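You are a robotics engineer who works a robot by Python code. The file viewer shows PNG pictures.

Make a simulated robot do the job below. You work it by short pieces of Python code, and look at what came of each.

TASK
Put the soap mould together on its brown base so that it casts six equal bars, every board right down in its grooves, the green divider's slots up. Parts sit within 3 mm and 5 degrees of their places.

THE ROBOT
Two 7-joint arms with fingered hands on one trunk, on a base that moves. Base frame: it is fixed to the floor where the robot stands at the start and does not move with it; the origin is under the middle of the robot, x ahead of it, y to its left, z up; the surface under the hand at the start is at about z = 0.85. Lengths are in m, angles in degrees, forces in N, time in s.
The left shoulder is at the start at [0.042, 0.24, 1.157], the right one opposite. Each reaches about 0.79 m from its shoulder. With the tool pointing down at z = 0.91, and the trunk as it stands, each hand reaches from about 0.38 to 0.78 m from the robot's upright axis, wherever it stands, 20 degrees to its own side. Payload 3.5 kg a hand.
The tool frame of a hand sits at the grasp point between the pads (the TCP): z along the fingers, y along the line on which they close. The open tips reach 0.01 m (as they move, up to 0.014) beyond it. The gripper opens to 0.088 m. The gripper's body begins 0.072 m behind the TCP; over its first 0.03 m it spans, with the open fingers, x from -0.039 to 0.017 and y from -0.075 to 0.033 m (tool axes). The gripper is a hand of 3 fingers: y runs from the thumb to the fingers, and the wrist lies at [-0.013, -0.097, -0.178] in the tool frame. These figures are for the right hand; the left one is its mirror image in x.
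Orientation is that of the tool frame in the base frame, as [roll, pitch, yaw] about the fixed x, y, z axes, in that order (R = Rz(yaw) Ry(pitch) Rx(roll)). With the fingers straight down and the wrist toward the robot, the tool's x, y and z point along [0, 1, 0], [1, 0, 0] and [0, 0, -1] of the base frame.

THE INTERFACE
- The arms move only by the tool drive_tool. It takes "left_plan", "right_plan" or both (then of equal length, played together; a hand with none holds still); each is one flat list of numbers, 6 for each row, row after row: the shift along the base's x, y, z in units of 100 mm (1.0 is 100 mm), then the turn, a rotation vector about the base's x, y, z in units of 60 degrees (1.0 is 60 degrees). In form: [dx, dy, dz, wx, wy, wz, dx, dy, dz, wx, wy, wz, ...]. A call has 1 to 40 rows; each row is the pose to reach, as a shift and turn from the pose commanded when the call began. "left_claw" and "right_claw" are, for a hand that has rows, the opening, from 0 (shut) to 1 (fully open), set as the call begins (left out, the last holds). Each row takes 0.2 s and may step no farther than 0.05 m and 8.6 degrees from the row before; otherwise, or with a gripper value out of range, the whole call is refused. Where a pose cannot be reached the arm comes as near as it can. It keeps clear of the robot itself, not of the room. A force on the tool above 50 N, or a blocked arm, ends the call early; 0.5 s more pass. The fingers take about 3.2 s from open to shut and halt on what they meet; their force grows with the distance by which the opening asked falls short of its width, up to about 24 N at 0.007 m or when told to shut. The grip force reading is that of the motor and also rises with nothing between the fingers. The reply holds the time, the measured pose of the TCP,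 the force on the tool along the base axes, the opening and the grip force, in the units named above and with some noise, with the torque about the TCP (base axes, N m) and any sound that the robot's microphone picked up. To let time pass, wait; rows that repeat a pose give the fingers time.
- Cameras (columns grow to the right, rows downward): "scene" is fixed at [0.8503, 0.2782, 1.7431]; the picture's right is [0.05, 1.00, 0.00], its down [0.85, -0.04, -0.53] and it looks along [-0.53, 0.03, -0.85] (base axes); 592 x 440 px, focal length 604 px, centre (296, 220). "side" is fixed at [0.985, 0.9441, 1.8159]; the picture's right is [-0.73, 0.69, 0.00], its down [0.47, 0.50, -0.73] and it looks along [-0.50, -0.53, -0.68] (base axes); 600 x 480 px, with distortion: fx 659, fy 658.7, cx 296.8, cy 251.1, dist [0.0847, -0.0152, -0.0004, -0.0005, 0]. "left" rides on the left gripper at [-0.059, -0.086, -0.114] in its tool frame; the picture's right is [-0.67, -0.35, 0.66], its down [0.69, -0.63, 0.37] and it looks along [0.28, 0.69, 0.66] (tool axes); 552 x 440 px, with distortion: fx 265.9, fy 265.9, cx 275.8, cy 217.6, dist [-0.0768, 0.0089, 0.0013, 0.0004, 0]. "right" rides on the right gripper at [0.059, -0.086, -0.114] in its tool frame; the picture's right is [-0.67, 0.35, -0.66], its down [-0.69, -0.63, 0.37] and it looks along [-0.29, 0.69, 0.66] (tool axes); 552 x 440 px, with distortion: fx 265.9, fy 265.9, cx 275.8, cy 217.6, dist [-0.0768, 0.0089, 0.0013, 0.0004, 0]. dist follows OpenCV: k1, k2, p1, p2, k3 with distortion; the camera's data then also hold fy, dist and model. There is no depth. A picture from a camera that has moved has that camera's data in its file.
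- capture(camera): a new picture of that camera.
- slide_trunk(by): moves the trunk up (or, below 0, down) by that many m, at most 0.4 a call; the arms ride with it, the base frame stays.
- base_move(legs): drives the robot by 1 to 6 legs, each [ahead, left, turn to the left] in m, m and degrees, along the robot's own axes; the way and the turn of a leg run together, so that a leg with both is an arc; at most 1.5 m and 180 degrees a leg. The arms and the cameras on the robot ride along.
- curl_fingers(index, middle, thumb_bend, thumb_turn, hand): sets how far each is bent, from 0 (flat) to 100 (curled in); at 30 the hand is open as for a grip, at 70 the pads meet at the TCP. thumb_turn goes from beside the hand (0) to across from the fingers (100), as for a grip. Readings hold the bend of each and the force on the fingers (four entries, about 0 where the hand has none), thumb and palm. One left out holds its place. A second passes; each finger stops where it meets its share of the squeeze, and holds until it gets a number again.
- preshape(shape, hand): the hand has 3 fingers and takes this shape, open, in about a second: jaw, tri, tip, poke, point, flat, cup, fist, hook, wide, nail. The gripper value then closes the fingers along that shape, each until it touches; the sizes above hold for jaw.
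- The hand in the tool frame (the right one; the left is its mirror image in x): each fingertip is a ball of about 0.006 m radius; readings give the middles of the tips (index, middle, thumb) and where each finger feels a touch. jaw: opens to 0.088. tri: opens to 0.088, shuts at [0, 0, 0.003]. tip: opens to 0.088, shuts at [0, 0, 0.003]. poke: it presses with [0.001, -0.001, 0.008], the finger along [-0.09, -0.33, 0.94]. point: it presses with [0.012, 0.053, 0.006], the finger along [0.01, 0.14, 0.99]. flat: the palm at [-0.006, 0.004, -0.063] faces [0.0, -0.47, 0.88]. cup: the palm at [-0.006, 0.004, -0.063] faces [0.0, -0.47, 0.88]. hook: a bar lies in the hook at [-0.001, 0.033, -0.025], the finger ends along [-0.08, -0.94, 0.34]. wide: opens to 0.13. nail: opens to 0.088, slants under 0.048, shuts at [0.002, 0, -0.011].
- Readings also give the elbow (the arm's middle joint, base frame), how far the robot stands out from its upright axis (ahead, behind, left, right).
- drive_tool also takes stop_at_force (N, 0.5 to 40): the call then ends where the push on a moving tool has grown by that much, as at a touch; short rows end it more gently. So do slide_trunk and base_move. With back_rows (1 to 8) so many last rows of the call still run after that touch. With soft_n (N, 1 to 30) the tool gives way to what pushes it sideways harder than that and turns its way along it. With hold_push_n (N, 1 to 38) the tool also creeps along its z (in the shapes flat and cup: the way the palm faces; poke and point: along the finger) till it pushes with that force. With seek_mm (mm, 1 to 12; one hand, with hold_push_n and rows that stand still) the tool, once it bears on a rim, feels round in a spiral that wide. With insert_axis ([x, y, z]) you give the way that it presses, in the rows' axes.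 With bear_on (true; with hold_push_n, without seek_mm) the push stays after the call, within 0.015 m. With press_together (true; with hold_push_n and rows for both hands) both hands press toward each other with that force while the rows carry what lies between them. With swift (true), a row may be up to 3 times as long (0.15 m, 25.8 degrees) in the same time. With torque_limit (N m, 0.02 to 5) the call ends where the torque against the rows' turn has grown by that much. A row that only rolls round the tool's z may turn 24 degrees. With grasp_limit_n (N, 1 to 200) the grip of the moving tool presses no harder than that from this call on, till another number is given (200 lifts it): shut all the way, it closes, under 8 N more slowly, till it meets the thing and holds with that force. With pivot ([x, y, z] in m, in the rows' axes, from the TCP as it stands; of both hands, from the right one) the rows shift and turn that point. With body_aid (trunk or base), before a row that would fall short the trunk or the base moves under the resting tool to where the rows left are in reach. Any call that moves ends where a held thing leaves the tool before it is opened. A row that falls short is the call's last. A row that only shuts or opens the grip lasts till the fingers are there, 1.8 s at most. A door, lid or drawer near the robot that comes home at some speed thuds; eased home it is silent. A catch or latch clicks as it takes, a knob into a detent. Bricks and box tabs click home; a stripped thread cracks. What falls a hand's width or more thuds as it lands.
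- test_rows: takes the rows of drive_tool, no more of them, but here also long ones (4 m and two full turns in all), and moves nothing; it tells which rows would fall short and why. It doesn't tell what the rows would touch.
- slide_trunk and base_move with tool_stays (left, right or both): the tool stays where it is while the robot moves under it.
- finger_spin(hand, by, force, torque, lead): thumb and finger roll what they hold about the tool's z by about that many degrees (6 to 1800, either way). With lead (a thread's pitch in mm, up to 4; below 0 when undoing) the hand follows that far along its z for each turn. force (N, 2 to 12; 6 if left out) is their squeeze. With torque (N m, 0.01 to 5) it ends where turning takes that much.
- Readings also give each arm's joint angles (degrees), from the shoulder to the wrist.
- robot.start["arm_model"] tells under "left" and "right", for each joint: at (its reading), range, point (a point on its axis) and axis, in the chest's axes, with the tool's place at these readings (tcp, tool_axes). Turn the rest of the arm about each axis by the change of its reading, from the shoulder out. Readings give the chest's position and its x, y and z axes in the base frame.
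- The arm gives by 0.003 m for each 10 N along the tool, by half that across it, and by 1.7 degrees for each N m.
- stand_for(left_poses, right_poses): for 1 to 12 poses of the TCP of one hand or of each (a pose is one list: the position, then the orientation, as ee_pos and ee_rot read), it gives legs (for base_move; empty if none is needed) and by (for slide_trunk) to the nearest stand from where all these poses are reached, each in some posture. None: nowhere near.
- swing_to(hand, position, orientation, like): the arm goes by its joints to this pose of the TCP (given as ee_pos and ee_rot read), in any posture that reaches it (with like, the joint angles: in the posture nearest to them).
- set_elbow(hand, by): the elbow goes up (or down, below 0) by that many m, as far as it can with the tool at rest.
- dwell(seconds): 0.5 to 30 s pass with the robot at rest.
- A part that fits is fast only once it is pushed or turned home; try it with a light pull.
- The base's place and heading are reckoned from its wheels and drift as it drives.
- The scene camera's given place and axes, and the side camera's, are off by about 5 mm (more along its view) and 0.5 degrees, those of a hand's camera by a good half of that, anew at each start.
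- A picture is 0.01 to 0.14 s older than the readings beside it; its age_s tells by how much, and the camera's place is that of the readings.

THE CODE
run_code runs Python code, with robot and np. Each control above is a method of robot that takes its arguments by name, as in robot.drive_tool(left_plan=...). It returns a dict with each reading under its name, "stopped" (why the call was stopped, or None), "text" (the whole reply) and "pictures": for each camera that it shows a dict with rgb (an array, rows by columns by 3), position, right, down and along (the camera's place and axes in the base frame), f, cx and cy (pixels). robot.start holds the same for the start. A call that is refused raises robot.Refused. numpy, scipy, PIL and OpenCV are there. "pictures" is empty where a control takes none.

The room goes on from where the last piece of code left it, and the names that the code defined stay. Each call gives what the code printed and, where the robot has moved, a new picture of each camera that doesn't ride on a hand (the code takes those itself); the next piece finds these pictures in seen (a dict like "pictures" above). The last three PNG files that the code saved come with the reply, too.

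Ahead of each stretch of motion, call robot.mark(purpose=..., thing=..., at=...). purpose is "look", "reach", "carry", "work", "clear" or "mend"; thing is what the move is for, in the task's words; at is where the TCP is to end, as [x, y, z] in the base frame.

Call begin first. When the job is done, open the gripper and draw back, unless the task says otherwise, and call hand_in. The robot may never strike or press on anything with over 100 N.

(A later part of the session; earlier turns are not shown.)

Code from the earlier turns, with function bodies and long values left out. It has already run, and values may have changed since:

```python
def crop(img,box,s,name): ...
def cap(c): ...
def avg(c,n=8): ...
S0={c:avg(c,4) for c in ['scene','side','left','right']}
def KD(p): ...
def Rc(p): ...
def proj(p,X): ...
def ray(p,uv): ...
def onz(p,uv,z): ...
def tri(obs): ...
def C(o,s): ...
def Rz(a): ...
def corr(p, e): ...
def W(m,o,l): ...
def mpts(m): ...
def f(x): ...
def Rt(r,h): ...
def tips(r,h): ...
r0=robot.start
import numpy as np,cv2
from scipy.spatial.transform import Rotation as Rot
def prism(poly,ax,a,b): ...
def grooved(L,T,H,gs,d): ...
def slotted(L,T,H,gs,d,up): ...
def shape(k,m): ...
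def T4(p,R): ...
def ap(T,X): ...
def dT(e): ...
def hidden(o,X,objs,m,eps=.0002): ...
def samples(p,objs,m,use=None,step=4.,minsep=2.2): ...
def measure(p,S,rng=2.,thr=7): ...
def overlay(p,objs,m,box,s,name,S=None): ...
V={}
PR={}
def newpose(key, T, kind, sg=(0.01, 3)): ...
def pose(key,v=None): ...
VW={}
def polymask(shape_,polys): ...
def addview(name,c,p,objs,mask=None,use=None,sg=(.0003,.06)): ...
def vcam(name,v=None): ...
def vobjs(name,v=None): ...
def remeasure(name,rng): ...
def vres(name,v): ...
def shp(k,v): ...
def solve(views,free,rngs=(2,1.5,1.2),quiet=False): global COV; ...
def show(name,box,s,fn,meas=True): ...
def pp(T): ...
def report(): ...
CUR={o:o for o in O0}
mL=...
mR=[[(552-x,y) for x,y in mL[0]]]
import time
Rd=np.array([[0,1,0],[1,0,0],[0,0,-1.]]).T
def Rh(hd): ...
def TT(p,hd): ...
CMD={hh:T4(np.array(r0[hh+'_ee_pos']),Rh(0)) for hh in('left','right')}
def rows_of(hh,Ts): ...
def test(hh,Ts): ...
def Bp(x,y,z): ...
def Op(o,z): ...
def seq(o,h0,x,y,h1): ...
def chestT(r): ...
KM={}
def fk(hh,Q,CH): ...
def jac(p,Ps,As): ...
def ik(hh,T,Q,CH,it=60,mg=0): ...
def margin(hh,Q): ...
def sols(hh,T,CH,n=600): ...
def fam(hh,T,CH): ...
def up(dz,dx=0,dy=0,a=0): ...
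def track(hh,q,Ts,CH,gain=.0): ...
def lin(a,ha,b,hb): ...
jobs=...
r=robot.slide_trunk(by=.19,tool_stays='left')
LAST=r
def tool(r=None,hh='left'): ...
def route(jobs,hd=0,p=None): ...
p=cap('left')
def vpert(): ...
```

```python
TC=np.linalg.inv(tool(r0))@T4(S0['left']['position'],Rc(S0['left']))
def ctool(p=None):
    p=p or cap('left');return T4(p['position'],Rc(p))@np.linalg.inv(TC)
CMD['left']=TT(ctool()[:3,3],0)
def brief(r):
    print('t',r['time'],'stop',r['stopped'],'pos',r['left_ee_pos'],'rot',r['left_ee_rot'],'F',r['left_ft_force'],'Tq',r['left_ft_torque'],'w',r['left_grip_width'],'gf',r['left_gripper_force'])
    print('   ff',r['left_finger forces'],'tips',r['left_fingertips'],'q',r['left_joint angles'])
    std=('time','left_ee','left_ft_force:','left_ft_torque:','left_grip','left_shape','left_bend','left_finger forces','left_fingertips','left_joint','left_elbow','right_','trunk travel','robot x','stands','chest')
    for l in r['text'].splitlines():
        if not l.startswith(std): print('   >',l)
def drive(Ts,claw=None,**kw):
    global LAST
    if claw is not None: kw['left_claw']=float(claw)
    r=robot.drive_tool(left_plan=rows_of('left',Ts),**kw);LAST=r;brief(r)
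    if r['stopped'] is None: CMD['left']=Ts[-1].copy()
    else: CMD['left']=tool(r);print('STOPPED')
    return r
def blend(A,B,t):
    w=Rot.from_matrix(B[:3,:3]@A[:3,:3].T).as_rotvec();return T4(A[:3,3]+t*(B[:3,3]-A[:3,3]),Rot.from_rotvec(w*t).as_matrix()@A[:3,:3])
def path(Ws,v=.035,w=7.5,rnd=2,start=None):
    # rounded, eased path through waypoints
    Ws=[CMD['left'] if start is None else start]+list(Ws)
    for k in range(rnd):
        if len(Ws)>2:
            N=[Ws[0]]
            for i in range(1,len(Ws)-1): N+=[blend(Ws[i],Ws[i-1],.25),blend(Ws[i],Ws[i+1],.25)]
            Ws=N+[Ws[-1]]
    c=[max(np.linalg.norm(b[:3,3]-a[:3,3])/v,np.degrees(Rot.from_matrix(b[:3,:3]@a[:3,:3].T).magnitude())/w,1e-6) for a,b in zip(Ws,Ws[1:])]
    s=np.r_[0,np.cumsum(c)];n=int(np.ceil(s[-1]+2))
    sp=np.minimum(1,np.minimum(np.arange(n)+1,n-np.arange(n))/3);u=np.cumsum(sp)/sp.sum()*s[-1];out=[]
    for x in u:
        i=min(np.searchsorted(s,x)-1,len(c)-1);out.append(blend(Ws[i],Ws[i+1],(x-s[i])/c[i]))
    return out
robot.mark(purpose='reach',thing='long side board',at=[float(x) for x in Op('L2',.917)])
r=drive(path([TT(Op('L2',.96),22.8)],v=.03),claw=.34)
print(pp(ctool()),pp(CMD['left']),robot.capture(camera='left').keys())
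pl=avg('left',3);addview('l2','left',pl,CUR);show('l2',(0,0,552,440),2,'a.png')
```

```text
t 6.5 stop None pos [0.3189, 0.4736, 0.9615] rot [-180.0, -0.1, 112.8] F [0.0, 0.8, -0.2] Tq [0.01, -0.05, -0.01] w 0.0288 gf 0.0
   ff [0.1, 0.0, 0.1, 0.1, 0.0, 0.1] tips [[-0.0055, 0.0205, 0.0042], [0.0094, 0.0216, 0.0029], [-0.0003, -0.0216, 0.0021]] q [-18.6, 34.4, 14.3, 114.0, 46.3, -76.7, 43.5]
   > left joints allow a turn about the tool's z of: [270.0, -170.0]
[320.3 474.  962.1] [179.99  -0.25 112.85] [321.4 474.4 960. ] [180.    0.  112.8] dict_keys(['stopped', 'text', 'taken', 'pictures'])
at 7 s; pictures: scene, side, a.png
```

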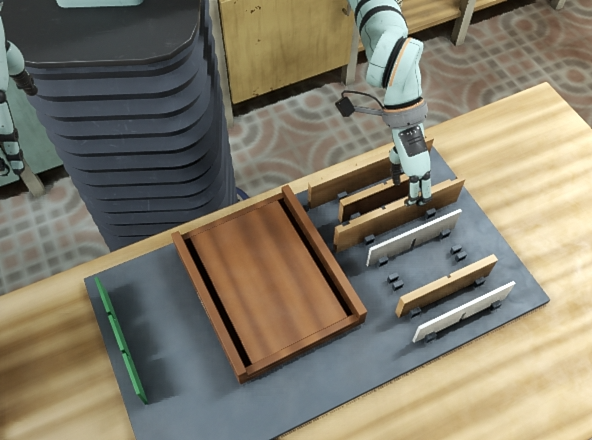

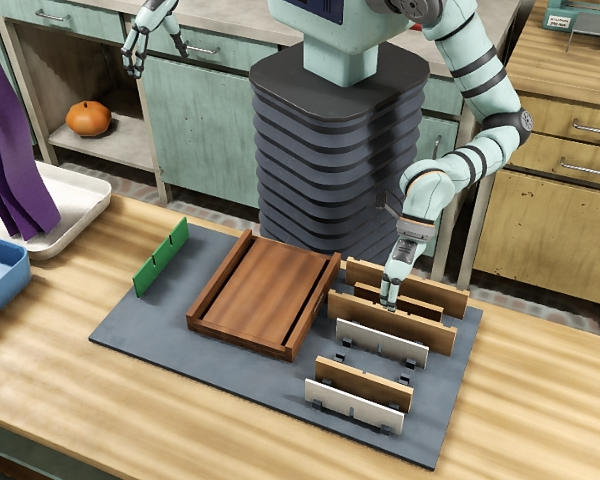

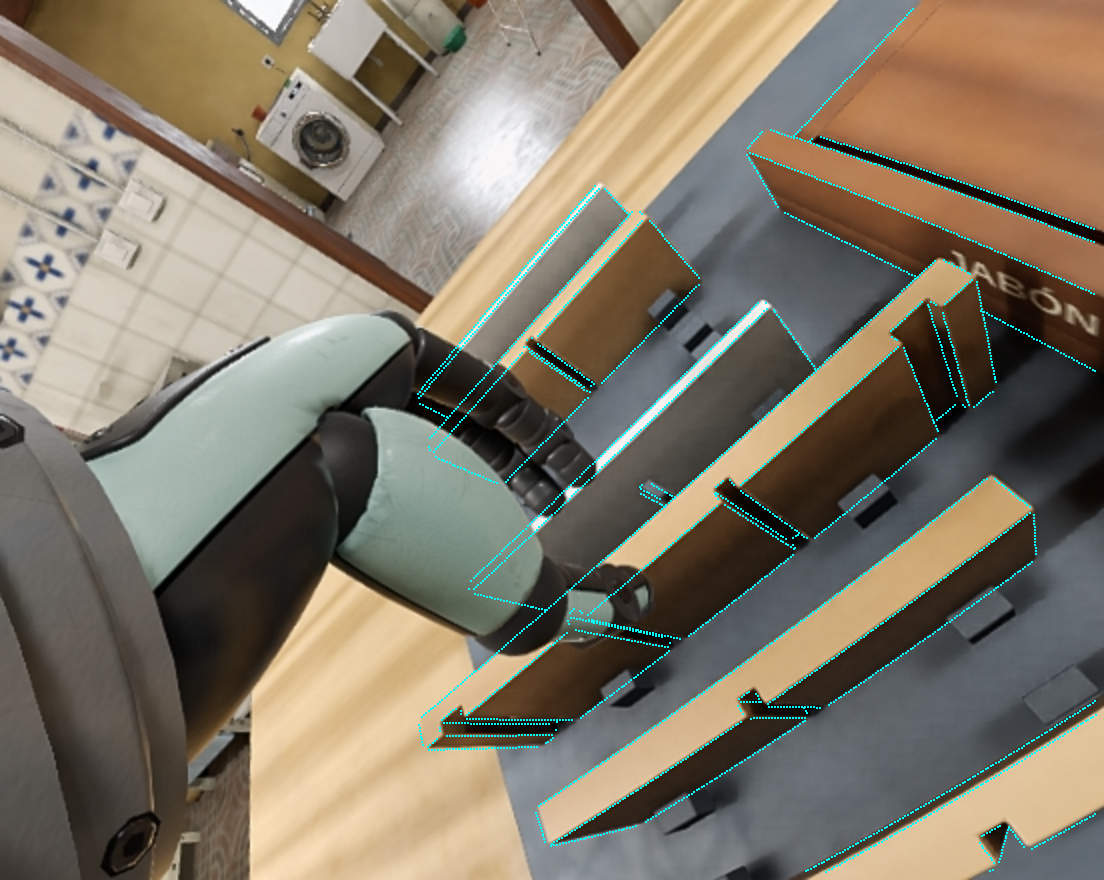

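```python
mC=[[(0,190),(130,158),(200,148),(265,185),(312,235),(335,290),(325,320),(290,332),(245,336),(170,295),(100,385),(88,440),(0,440)]]
addview('l2','left',pl,CUR,mC)
solve(list(VW),list(V),(2.5,1.5,1.2));report();vpert()
for o in CUR: print(o,pp(pose(o)))
def yaw(T): return np.degrees(np.arctan2(T[1,0],T[0,0]))
def cmdfor(Tdes,Tnow=None):
    # command that brings the measured tool to Tdes
    Tn=ctool() if Tnow is None else Tnow;C_=CMD['left']
    return T4(C_[:3,3]+Tdes[:3,3]-Tn[:3,3],Tdes[:3,:3]@Tn[:3,:3].T@C_[:3,:3])
G=TT(Op('L2',V['z0']+V['Lh']-.017),yaw(pose('L2')));print(pp(G))
Gc=cmdfor(G)
r=drive(path([Gc],v=.015));print(pp(ctool()))
if r['stopped'] is None and np.linalg.norm(r['left_ft_force'])<3:
    r=drive([Gc],claw=0);print(pp(ctool()))
pl=avg('left',3);addview('tmp','left',pl,CUR,mC);show('tmp',(0,0,552,440),2,'a.png');del VW['tmp']
```

```text
{'sc0': (860, 0.07), 'sd0': (591, 0.07), 'l0': (774, 0.08), 'r0': (354, 0.11), 'l1': (774, 0.08), 'r1': (194, 0.09), 'l2': (936, 0.1)}
{'BL': '261.1~0.4', 'BW': '212.1~0.3', 'Rh': '43.1~0.2', 'Fh': '27.3~0.2', 'GL': '239.7~0.4', 'Gi': '79.2~0.1', 'LL': '237.7~0.3', 'Lh': '67.4~0.1', 'T': '11.8~0.0', 'EL': '168.1~0.2', 'Eh': '55.5~0.1', 'WL': '168.2~0.3', 'Wh': '55.4~0.1', 't': '4.8~0.1', 'DL': '198.3~0.4', 'Dh': '55.5~0.2', 'Ri': '92.9~0.1', 'Sh': '27.4~0.2', 'Ly1': '32.5~0.1', 'Lw1': '6.3~0.1', 'Ly2': '100.9~0.1', 'Lw2': '13.1~0.1', 'Gd': '5.0~0.0', 'Sw': '6.3~0.1', 'Wd': '28.7~0.3', 'Dd': '28.9~0.3', 'z0': '862.8~2.3'}
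scene [-1.73 -3.61 -1.36 -0.22  0.08  0.09] 0.47 [1.78 1.73 2.13 0.05 0.09 0.13]
side [-1.41 -3.32 -3.36  0.04 -0.31  0.37] 0.13 [2.43 2.07 2.15 0.06 0.11 0.1 ]
left [-3.14  3.1   5.28  0.03 -0.26 -0.22] 0.23 [1.64 1.16 1.65 0.1  0.07 0.1 ]
right [ 1.51  2.08  8.19 -0.11 -0.17  0.01] 0.39 [1.72 1.42 1.89 0.13 0.12 0.12]
l0 [ 0.   -0.03  0.05  0.    0.01 -0.01]
r0 [ 0.05  0.07  0.1  -0.03  0.03  0.  ]
l1 [ 0.08  0.05  0.06  0.02  0.01 -0.01]
r1 [-0.03 -0.05 -0.07  0.02 -0.03 -0.  ]
l2 [-0.11  0.01 -0.1  -0.02 -0.03  0.01]
B [422.4 251.1 862.8] [ 0.    0.   24.44]
L1 [233.5 438.2 862.8] [ 0.    0.   22.75]
L2 [322.  475.4 862.8] [ 0.    0.   22.77]
E1 [277.7 456.7 862.8] [ 0.    0.   22.79]
E2 [454.6 531.2 862.8] [ 0.    0.   22.78]
W1 [366.2 494.  862.8] [ 0.    0.   22.79]
W2 [498.8 550.  862.8] [ 0.   0.  22.8]
D [516.1  33.5 862.8] [  0.     0.   113.75]
[322.  475.4 913.2] [180.     0.   112.77]
t 8.0 stop None pos [0.3224, 0.4739, 0.9141] rot [-179.7, 0.3, 112.8] F [0.5, 0.2, -0.1] Tq [0.0, -0.02, -0.02] w 0.0288 gf 0.1
   ff [0.1, 0.1, 0.1, 0.1, 0.0, 0.0] tips [[-0.0055, 0.0205, 0.0042], [0.0094, 0.0216, 0.0029], [-0.0003, -0.0216, 0.0021]] q [-17.6, 31.9, 11.1, 105.7, 41.0, -67.0, 38.5]
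   > left joints allow a turn about the tool's z of: [270.0, -170.0]
[322.9 474.6 914.4] [-179.65    0.25  112.78]
t 9.7 stop None pos [0.3226, 0.4739, 0.9139] rot [-179.7, 0.3, 112.8] F [0.3, 1.1, 0.8] Tq [-0.01, -0.05, 0.01] w 0.0041 gf 24.4
   ff [16.9, 7.1, 0.1, 0.0, 22.9, 0.1] tips [[-0.0056, 0.007, 0.0036], [0.0097, 0.007, 0.0035], [-0.0005, -0.0118, 0.002]] q [-17.6, 31.9, 11.1, 105.7, 40.9, -66.9, 38.5]
   > left_mean force: [0.29, 0.35, 0.12]
   > left_touch: [[-0.006, 0.0047, 0.0035], [0.0102, 0.0039, 0.0027], [-0.0006, -0.0086, 0.0024]]
   > left joints allow a turn about the tool's z of: [270.0, -170.0]
[323.  474.6 914.2] [-179.71    0.23  112.8 ]
at 10 s; pictures: scene, side, a.png
```

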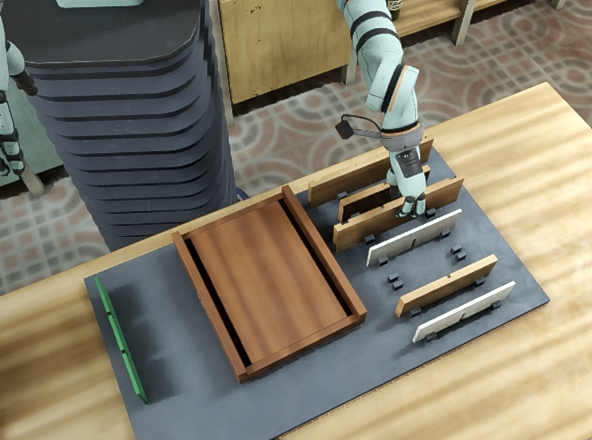

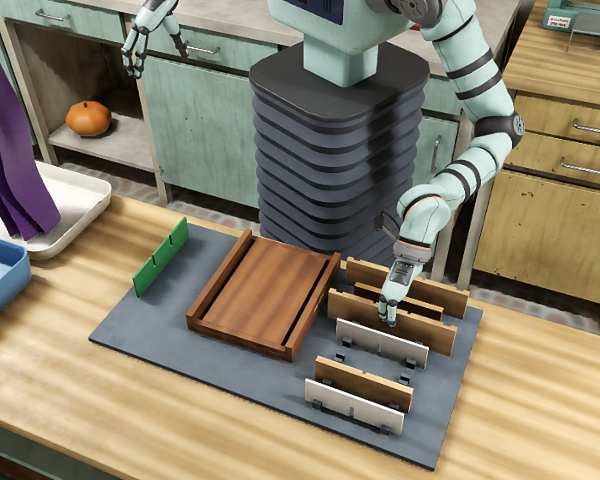

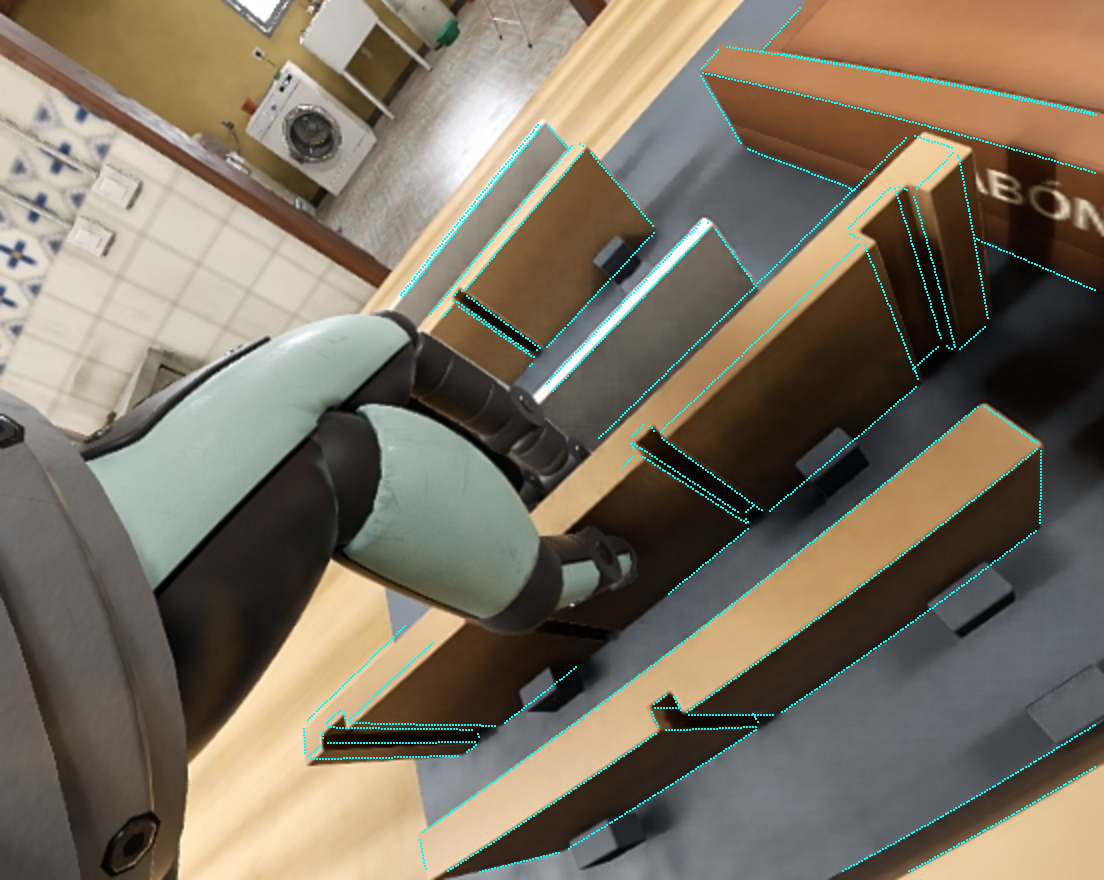

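```python
mG=[[(0,190),(130,158),(200,148),(272,188),(300,222),(292,240),(272,252),(278,262),(302,258),(324,272),(323,298),(290,312),(262,322),(238,318),(170,292),(100,385),(88,440),(0,440)]]
for i in range(6): V.pop(f'tmp.{i}',None)
CNT=[2]
def keys_of(*names): return [k for k in V if '.' in k and k.rsplit('.',1)[0] in names]
def look(o,Tguess,rngs=(8,5,3,2,1.2),others=(),mask=None,fn='a.png'):
    CNT[0]+=1;n=f'l{CNT[0]}';p=avg('left',3);ks=[]
    for oo,T in ([(o,Tguess)] if o else [])+[(q,pose(CUR[q])) for q in others]:
        k=f'{oo}_{CNT[0]}';newpose(k,T,'free',(.01,3) if oo==o else (.001,.7));CUR[oo]=k;ks.append(k)
    addview(n,'left',p,CUR,mask or mG);VW[n]['tool']=ctool(p)
    solve([n],keys_of(n,*ks),rngs)
    print(n,'pert',np.array([V[f'{n}.{i}']*(1000 if i<3 else 1) for i in range(6)]).round(2),'tool',pp(VW[n]['tool']))
    for k in ks: print(k,'world',pp(pose(k)),'in base',pp(np.linalg.inv(pose(CUR['B']))@pose(k)),'sd',np.array([COV[f'{k}.{i}']*(1000 if i<3 else 1) for i in range(6)]).round(2))
    if o:
        global HOLD;HOLD=np.linalg.inv(VW[n]['tool'])@pose(CUR[o]);print('in hand',pp(T4([0,0,0],Rd)@HOLD))
    if fn: show(n,(0,0,552,440),2,fn,False)
    return n
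look('L2',pose('L2')@dT(np.array([0,0,0,0,-2,0.])))
```

```text
{'l3': (969, 0.12)}
l3 pert [ 0.03  0.25  0.44 -0.06 -0.03 -0.04] tool [323.  474.6 914.2] [-179.71    0.23  112.8 ]
L2_3 world [321.7 474.8 863.1] [ 0.04 -1.96 22.78] in base [  0.9 245.2   0.3] [ 0.04 -1.96 -1.66] sd [0.05 0.04 0.07 0.04 0.05 0.02]
in hand [ -0.9   0.8 -51.2] [ 0.27 -2.26 -0.03]
at 10 s; pictures: a.png
```

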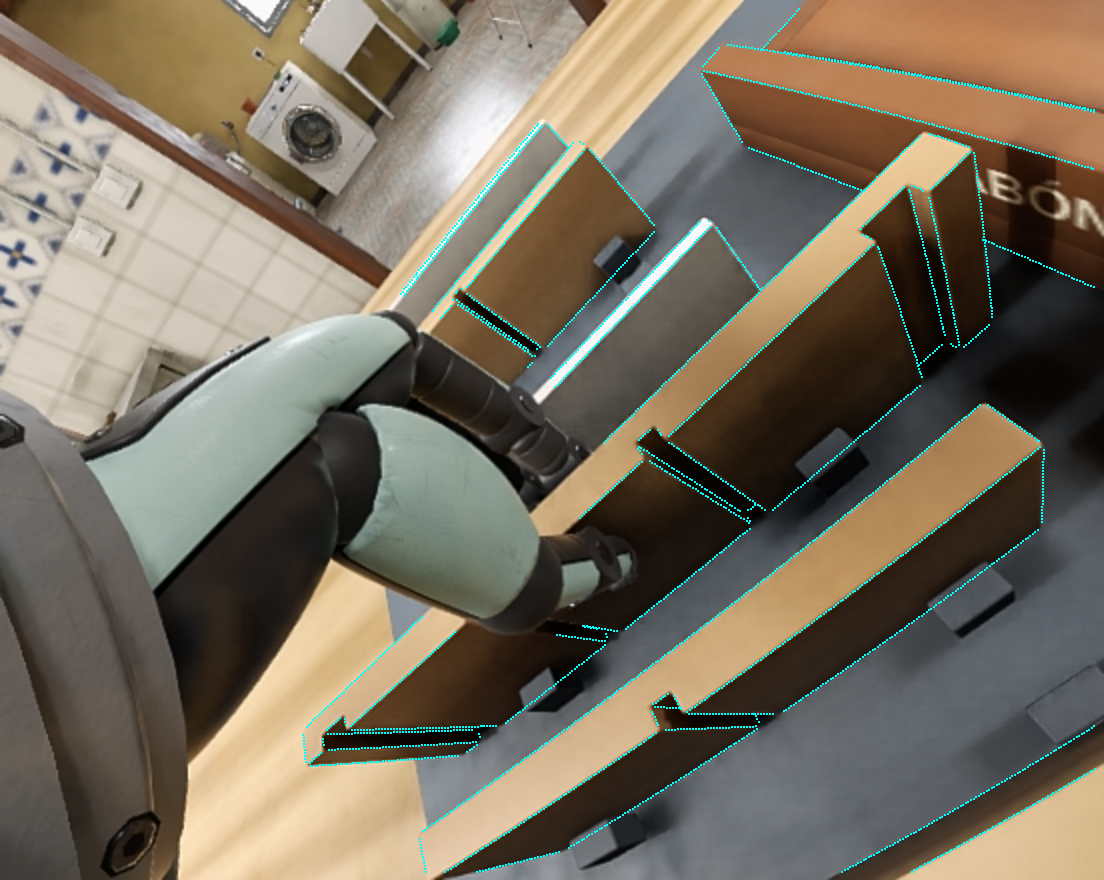

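```python
def inB(x,y,z,a): return pose(CUR['B'])@T4([x,y,z],Rz(a))
def sh(T,d): T=T.copy();T[:3,3]+=d;return T
def atz(T,z): T=T.copy();T[2,3]=z;return T
yc=(V['Gi']+V['Ri'])/2
Th=inB(0,-yc,.056,-90)@np.linalg.inv(HOLD);print(pp(Th))
robot.mark(purpose='carry',thing='long side board',at=[float(x) for x in Th[:3,3]-[0,0,.041]])
C0=CMD['left']
Ts=path([atz(C0,.97),atz(C0,1.01),atz(blend(C0,Th,.8),1.01),Th],v=.025,w=6.5)
print(len(Ts),test('left',Ts))
r=drive(Ts)
look('L2',ctool()@HOLD)
```

```text
[458.7 169.8 969.8] [-177.74    0.27   24.47]
20 every row is in reach
left fingertips at the last pose, as now bent (base frame): [[0.454, 0.16, 0.968], [0.469, 0.167, 0.969], [0.451, 0.179, 0.971]]
t 14.2 stop None pos [0.4566, 0.1688, 0.9727] rot [-177.8, 0.6, 24.4] F [-0.3, 0.3, -1.6] Tq [0.01, 0.0, -0.02] w 0.0041 gf 24.4
   ff [15.6, 6.4, 0.0, 0.0, 22.0, 0.0] tips [[-0.0048, 0.0066, 0.0045], [0.0077, 0.0081, 0.0036], [0.0003, -0.0102, 0.0019]] q [25.0, 30.2, -22.5, 89.9, 85.2, -87.3, -14.0]
   > left_touch: [[-0.0054, 0.0036, 0.0039], [0.0082, 0.0031, 0.0034], [-0.0002, -0.008, 0.0015]]
   > left joints allow a turn about the tool's z of: [220.0, -110.0]
{'l4': (599, 0.15)}
l4 pert [-0.17  0.21  0.14  0.03 -0.04  0.05] tool [457.5 167.7 972.5] [-177.86    0.42   24.41]
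L2_4 world [456.2 172.  921.8] [ -0.37   2.29 -66.64] in base [ -2. -86.  59.] [ -0.37   2.29 -91.08] sd [0.08 0.08 0.1  0.05 0.05 0.03]
in hand [ -2.6   1.  -50.9] [ 0.09  0.16 -1.03]
at 14 s; pictures: scene, side, a.png
```

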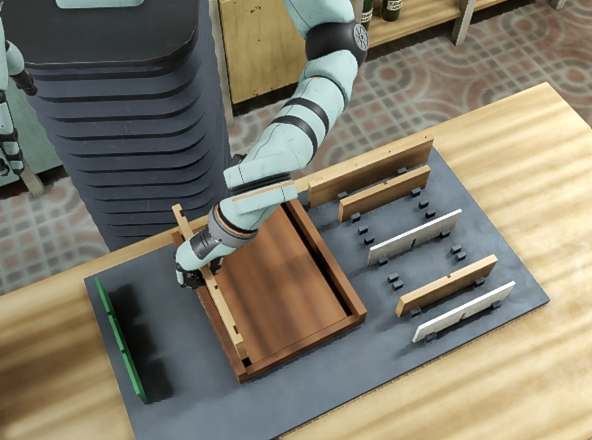

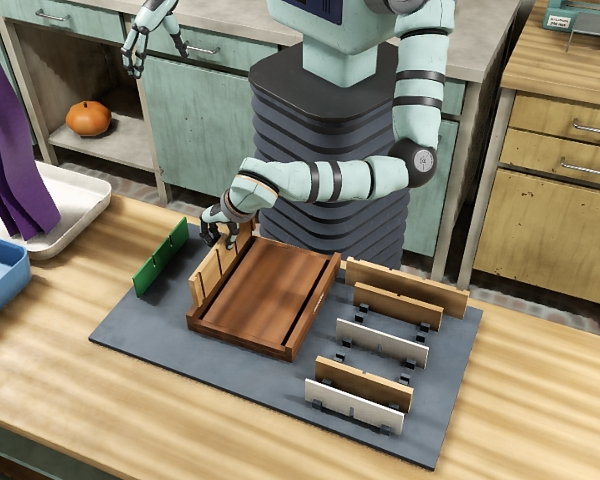

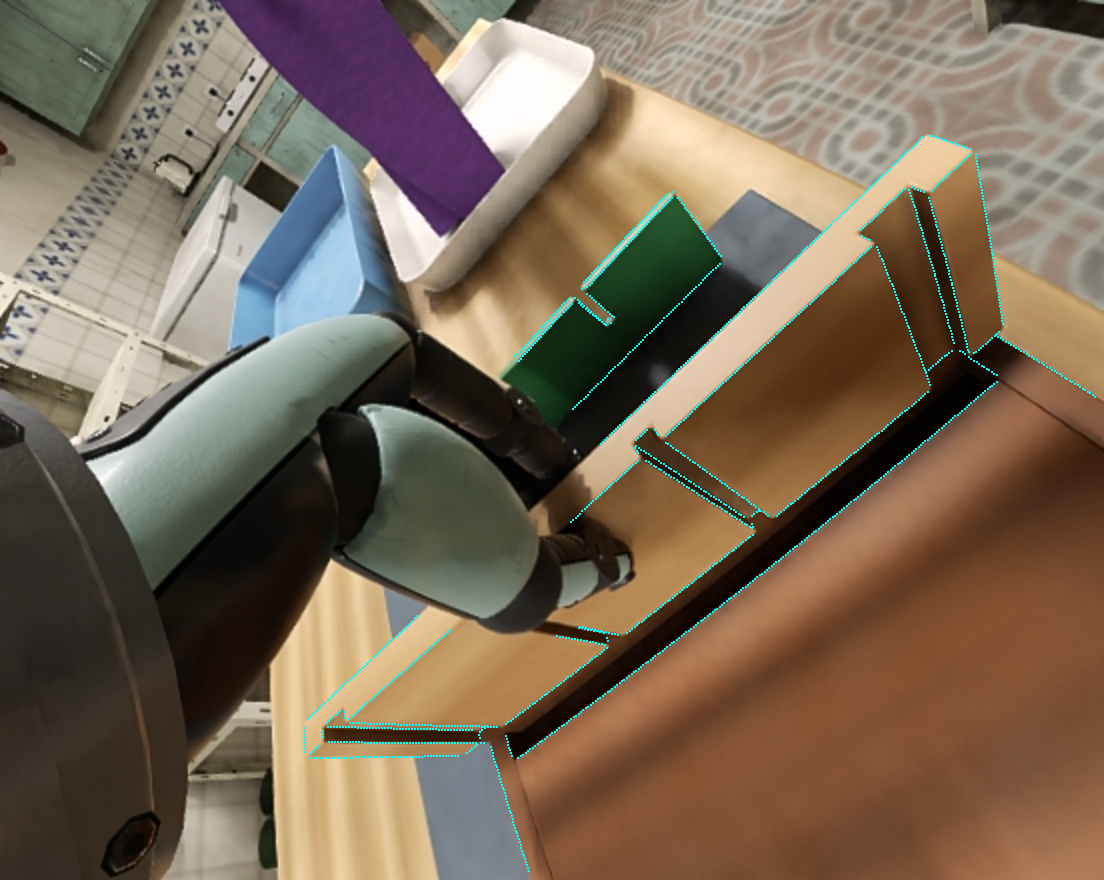

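```python
def armmask(c,p):
    pc=corr(p,np.array([V[f'{c}.{i}'] for i in range(6)]));mk=np.zeros(p['rgb'].shape[:2],np.uint8)
    for hh in('left','right'):
        T=ctool() if hh=='left' else tool(LAST,hh);sx=1 if hh=='left' else -1
        Ps=fk(hh,LAST[hh+'_joint angles'],chestT(LAST))[2][0];L=lambda x,y,z: ap(T,np.array([sx*x,y,z]))
        caps=[(Ps[2],Ps[3],.07,.065),(Ps[3],Ps[4],.06,.055),(Ps[4],Ps[5],.05,.05),(Ps[5],Ps[6],.05,.05),(Ps[6],L(.013,-.04,-.1),.05,.045),(L(.013,-.04,-.1),L(.005,.01,-.06),.04,.03),(L(-.059,-.086,-.114),L(-.059,-.09,-.12),.022,.022)]
        tp=ap(T,np.array(LAST[hh+'_fingertips']))
        caps+=[(tp[0],L(-.008,.03,-.05),.01,.014),(tp[1],L(.014,.03,-.05),.01,.014),(tp[2],L(0,-.035,-.045),.01,.016),(L(0,-.035,-.045),L(0,-.035,-.09),.016,.022)]
        for a,b,ra,rb in caps:
            for t in np.linspace(0,1,12):
                X=a+t*(b-a);d=(X-pc['position'])@pc['along']
                if d<.1: continue
                u=proj(pc,X)[0]
                if abs(u).max()<3000: cv2.circle(mk,(int(u[0]),int(u[1])),int((ra+t*(rb-ra))*p['f']/d+2),1,-1)
    return mk>0
def fixedviews():
    ns=[]
    for c,a in(('scene','sc'),('side','sd')):
        p=avg(c,4);n=f'{a}{CNT[0]}';addview(n,c,p,CUR,armmask(c,p));ns.append(n)
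    return ns
def rel(o): return np.linalg.inv(pose(CUR['B']))@pose(CUR[o])
fixedviews()
solve(list(VW),list(V),(2,1.5,1.2));report();vpert()
print(pp(pose('B')),pp(rel('L2')))
HOLD=np.linalg.inv(VW['l4']['tool'])@pose(CUR['L2'])
show('sc4',(150,170,380,390),4,'a.png');show('sd4',(160,170,360,370),4,'b.png')
```

```text
{'sc0': (862, 0.06), 'sd0': (590, 0.07), 'l0': (774, 0.08), 'r0': (354, 0.12), 'l1': (775, 0.08), 'r1': (194, 0.09), 'l2': (942, 0.11), 'l3': (974, 0.13), 'l4': (608, 0.11), 'sc4': (681, 0.06), 'sd4': (546, 0.07)}
{'BL': '261.2~0.3', 'BW': '212.0~0.2', 'Rh': '43.0~0.1', 'Fh': '27.3~0.1', 'GL': '239.8~0.3', 'Gi': '79.2~0.1', 'LL': '237.5~0.2', 'Lh': '67.5~0.1', 'T': '11.7~0.0', 'EL': '167.9~0.2', 'Eh': '55.5~0.1', 'WL': '168.2~0.2', 'Wh': '55.4~0.1', 't': '4.8~0.0', 'DL': '198.0~0.3', 'Dh': '55.4~0.2', 'Ri': '92.9~0.1', 'Sh': '27.4~0.1', 'Ly1': '32.5~0.0', 'Lw1': '6.3~0.0', 'Ly2': '100.9~0.1', 'Lw2': '13.3~0.0', 'Gd': '5.0~0.0', 'Sw': '6.3~0.1', 'Wd': '28.7~0.3', 'Dd': '28.9~0.2', 'z0': '862.8~2.1'}
scene [-1.67 -3.44 -1.04 -0.21  0.08  0.11] 0.48 [1.42 1.29 1.96 0.03 0.07 0.1 ]
side [-2.   -4.02 -3.28  0.01 -0.29  0.38] 0.14 [2.24 1.75 1.87 0.04 0.09 0.08]
left [-3.13  3.07  5.5   0.03 -0.27 -0.21] 0.22 [1.35 0.86 1.46 0.08 0.05 0.09]
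right [ 1.4   1.85  8.32 -0.16 -0.17  0.  ] 0.39 [1.53 1.05 1.54 0.12 0.12 0.1 ]
l0 [ 0.05 -0.07  0.04  0.02  0.03 -0.01]
r0 [ 0.06  0.08  0.07 -0.03  0.03 -0.  ]
l1 [ 0.12  0.02  0.05  0.03  0.02 -0.01]
r1 [-0.05 -0.06 -0.04  0.02 -0.03  0.  ]
l2 [-0.11 -0.07 -0.23 -0.01 -0.01  0.02]
l3 [ 0.02  0.18  0.27 -0.04 -0.02 -0.03]
l4 [-0.11 -0.03 -0.11 -0.   -0.03  0.03]
[422.2 251.  862.8] [ 0.    0.   24.41] [ -2. -86.  59.] [ -0.39   2.3  -91.03]
at 14 s; pictures: a.png, b.png
```

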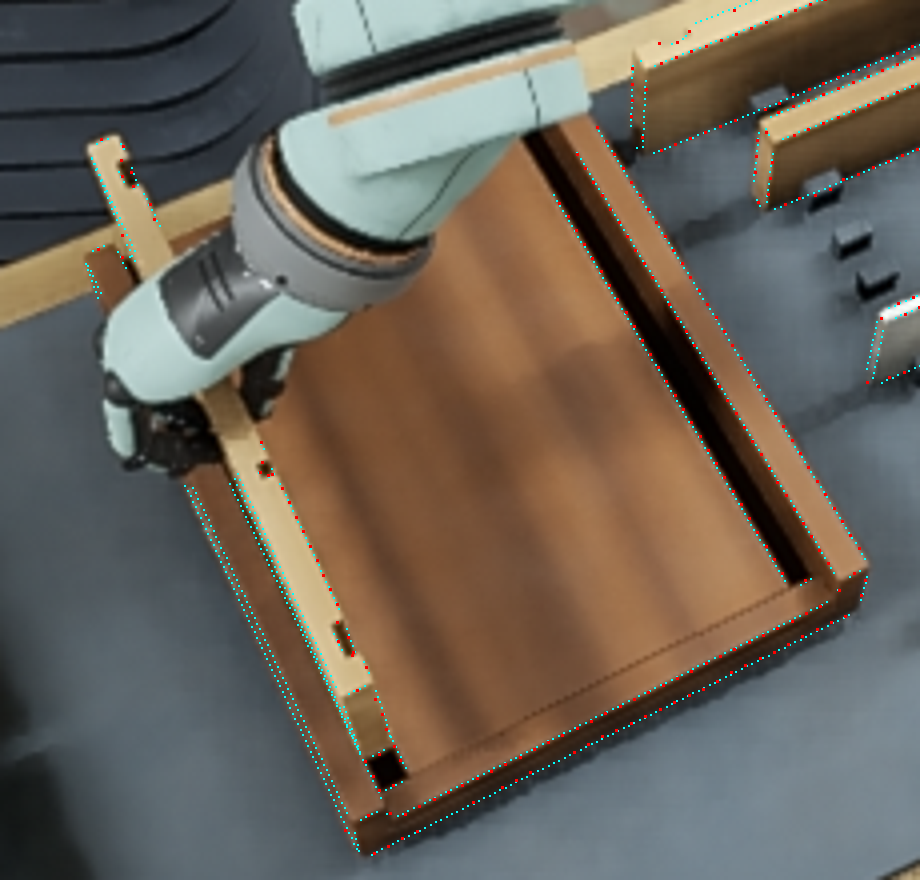

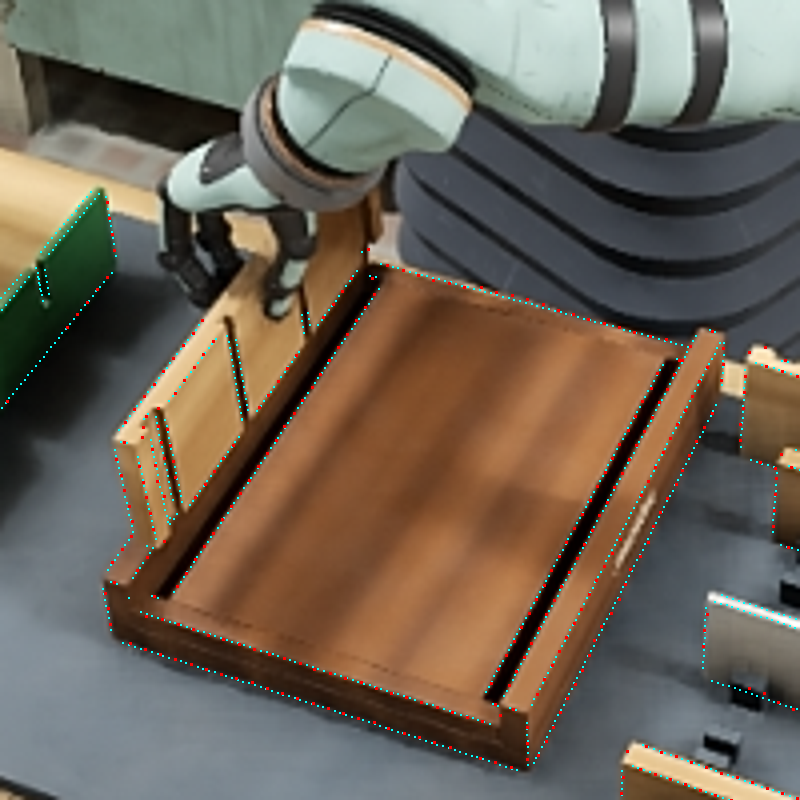

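```python
def cmdB(x,y,z,a,Tn=None): return cmdfor(inB(x,y,z,a)@np.linalg.inv(HOLD),Tn)
yc=(V['Gi']+V['Ri'])/2
Ts=path([cmdB(0,-yc+.002,.049,-90),cmdB(0,-yc+.0015,.04,-90),cmdB(0,-yc+.0005,.032,-90)],v=.006,w=1.5,rnd=1)
r=drive(Ts,stop_at_force=4)
look('L2',ctool()@HOLD)
```

```text
t 16.0 stop None pos [0.4584, 0.1721, 0.9456] rot [-179.8, 0.0, 25.4] F [-0.1, 0.8, -1.3] Tq [0.02, 0.01, -0.04] w 0.004 gf 23.9
   ff [15.3, 6.4, 0.0, 0.1, 21.9, 0.0] tips [[-0.0048, 0.0066, 0.0045], [0.0074, 0.0068, 0.0027], [-0.0013, -0.0122, 0.0022]] q [22.6, 28.5, -21.5, 86.5, 82.8, -81.9, -20.5]
   > left_touch: [[-0.0049, 0.0033, 0.0039], [0.008, 0.0037, 0.0036], [-0.0011, -0.0085, 0.002]]
   > left joints allow a turn about the tool's z of: [210.0, -100.0]
{'l5': (575, 0.16)}
l5 pert [ 0.09 -1.09 -0.87  0.14  0.05 -0.06] tool [459.9 172.8 945.4] [-179.85   -0.05   25.39]
L2_5 world [457.9 175.  895.3] [  0.18   0.5  -64.73] in base [  1.  -84.   32.5] [  0.18   0.5  -89.14] sd [0.11 0.07 0.1  0.05 0.05 0.04]
in hand [ -2.7  -1.  -50.2] [ 0.13  0.35 -0.12]
at 16 s; pictures: scene, side, a.png
```

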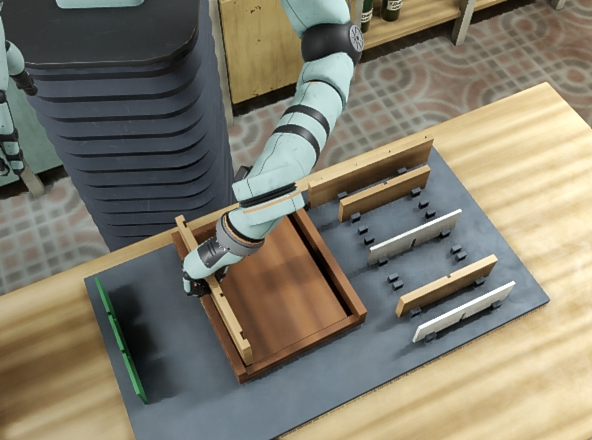

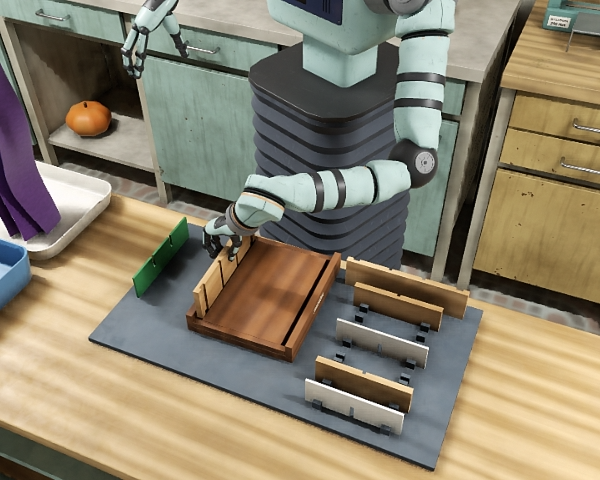

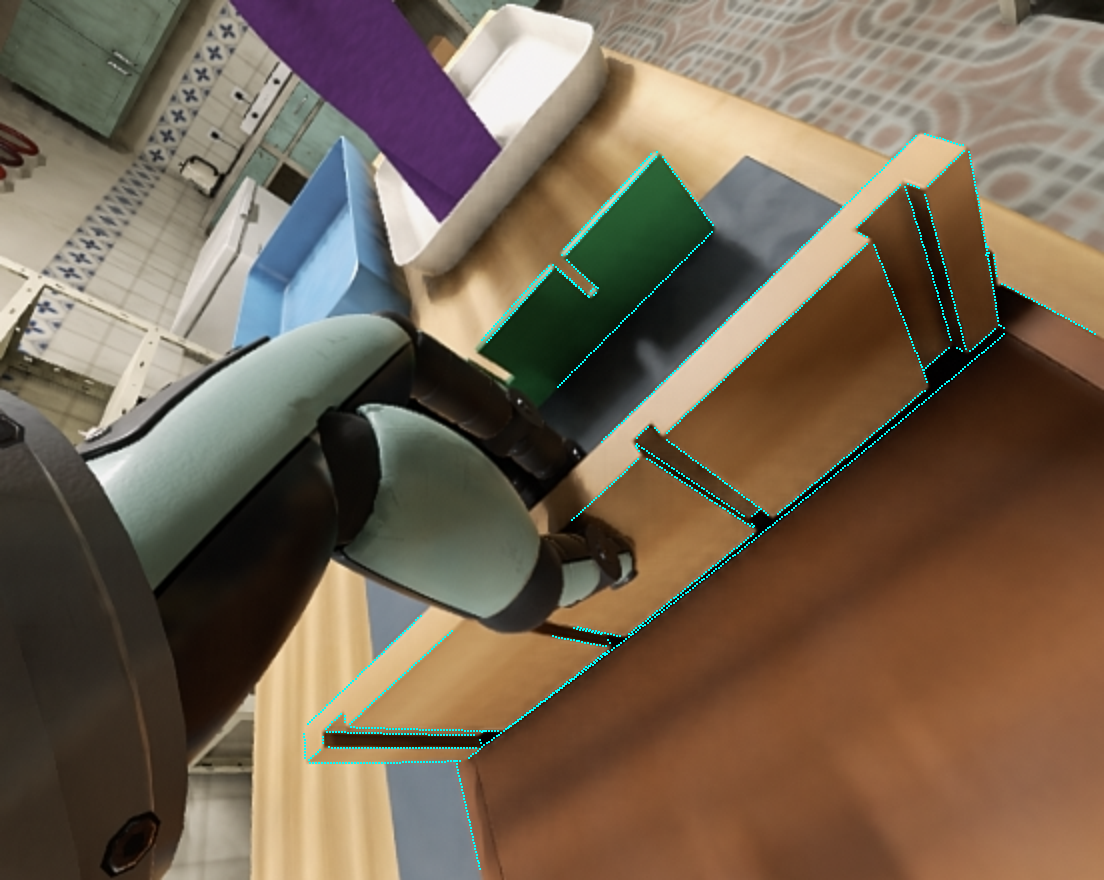

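```python
def drop(n):
    del VW[n]
    for k in keys_of(n): V.pop(k)
drop('l5')
def look3(o,Tg=None,rngs=(8,5,3,2,1.2),others=(),mask=None,fn='a.png'):
    global HOLD
    time.sleep(1.0)
    CNT[0]+=1;n=f'l{CNT[0]}';p=avg('left',3);ks=[];Tn=ctool(p)
    if o and Tg is None: Tg=Tn@HOLD
    for oo,T in ([(o,Tg)] if o else [])+[(q,pose(CUR[q])) for q in others]:
        k=f'{oo}_{CNT[0]}';newpose(k,T,'mat' if oo=='B' else 'free',(.01,3) if oo==o else (.001,.7));CUR[oo]=k;ks.append(k)
    addview(n,'left',p,CUR,mask or mG,sg=(.0005,.1));VW[n]['tool']=Tn
    solve([n],keys_of(n,*ks[:1]) if o else keys_of(n),rngs,True)
    ns=fixedviews();solve([n]+ns,keys_of(n,*ks),(2.5,1.5,1.2))
    print(n,'pert',np.array([V[f'{n}.{i}']*(1000 if i<3 else 1) for i in range(6)]).round(2),'tool',pp(Tn),'cmd',pp(CMD['left']))
    for k in ks: print(' ',k,'world',pp(pose(k)),'in base',pp(np.linalg.inv(pose(CUR['B']))@pose(k)),'sd',np.array([COV.get(f'{k}.{i}',0)*(1000 if i<3 else 1) for i in range(6)]).round(2))
    if o: HOLD=np.linalg.inv(Tn)@pose(CUR[o]);print('  in hand',pp(T4([0,0,0],Rd)@HOLD))
    if fn: show(n,(0,0,552,440),2,fn,False)
    return n
look3('L2',pose(CUR['L2']),(3,2,1.2))
print(robot.capture(camera='left')['taken'],cap('left')['age_s'])
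```

```text
{'l6': (609, 0.13), 'sc6': (687, 0.07), 'sd6': (509, 0.08)}
l6 pert [ 0.11 -1.96 -0.38  0.03  0.04  0.01] tool [459.9 172.8 945.4] [-179.85   -0.05   25.39] cmd [459.2 172.8 943. ] [179.95  -0.08  25.49]
  L2_6 world [458.  174.3 895.2] [  0.29   0.6  -64.7 ] in base [  0.8 -84.6  32.4] [  0.29   0.6  -89.1 ] sd [0.07 0.06 0.1  0.04 0.05 0.03]
  in hand [ -2.1  -1.2 -50.2] [ 0.24  0.44 -0.09]
 0.02
at 16 s; pictures: a.png
```

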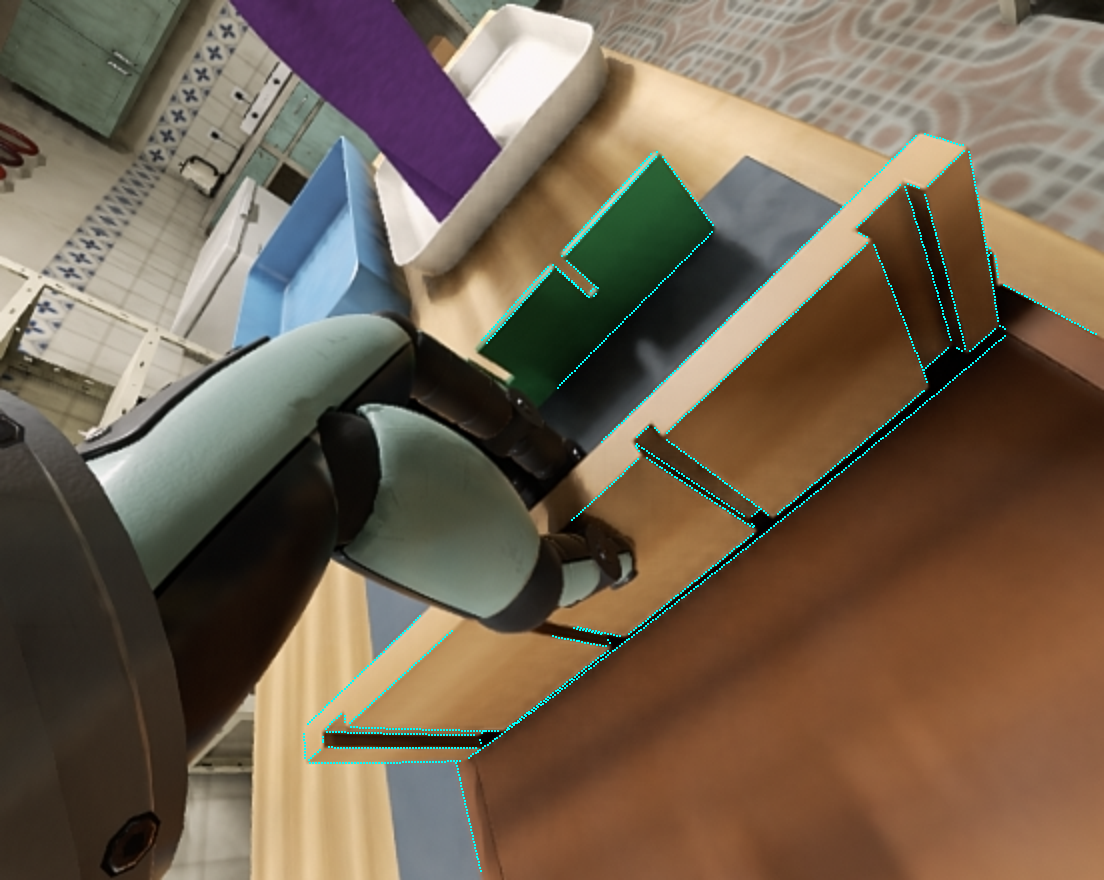

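```python
for n in VW:
    for i in range(6):
        if f'{n}.{i}' in PR: PR[f'{n}.{i}']=(0,.0007 if i<3 else .1)
Tn=ctool()
Ts=[cmdB(0,-yc-.0003,z,-90,Tn) for z in(.031,.030,.028,.026,.023,.020,.017)]
r=drive(Ts,stop_at_force=4)
look3('L2')
```

```text
t 18.0 stop stopped in row 7 (left hand): the force on the tool changed by as much as was asked; the commanded pose now lies on the row's line, as far along as the tool got pos [0.4588, 0.1717, 0.9355] rot [179.3, 0.3, 24.9] F [1.9, 0.4, -0.7] Tq [0.04, 0.01, -0.01] w 0.004 gf 23.9
   ff [15.5, 6.3, 0.0, 0.0, 22.7, 0.1] tips [[-0.0048, 0.0066, 0.0045], [0.0074, 0.0068, 0.0027], [0.0, -0.011, 0.0014]] q [22.2, 27.6, -21.5, 84.4, 83.0, -80.1, -23.8]
   > left_touch: [[-0.0054, 0.004, 0.0042], [0.0084, 0.0043, 0.0028], [0.0004, -0.0086, 0.0024]]
   > left joints allow a turn about the tool's z of: [210.0, -100.0]
   > stopped in row 7 (left hand): the force on the tool changed by as much as was asked; the commanded pose now lies on the row's line, as far along as the tool got
STOPPED
{'l7': (549, 0.16), 'sc7': (690, 0.07), 'sd7': (513, 0.08)}
l7 pert [ 0.65 -0.42 -0.16  0.13  0.1   0.05] tool [460.3 170.2 935.8] [179.24   0.09  25.03] cmd [458.8 171.7 935.5] [179.3   0.3  24.9]
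  L2_7 world [456.8 171.9 884.5] [ -2.47   0.58 -65.55] in base [ -1.2 -86.4  21.7] [ -2.47   0.58 -89.96] sd [0.09 0.06 0.09 0.04 0.07 0.03]
  in hand [ -3.7  -2.4 -51.2] [-2.39  1.33 -0.58]
at 18 s; pictures: scene, side, a.png
```

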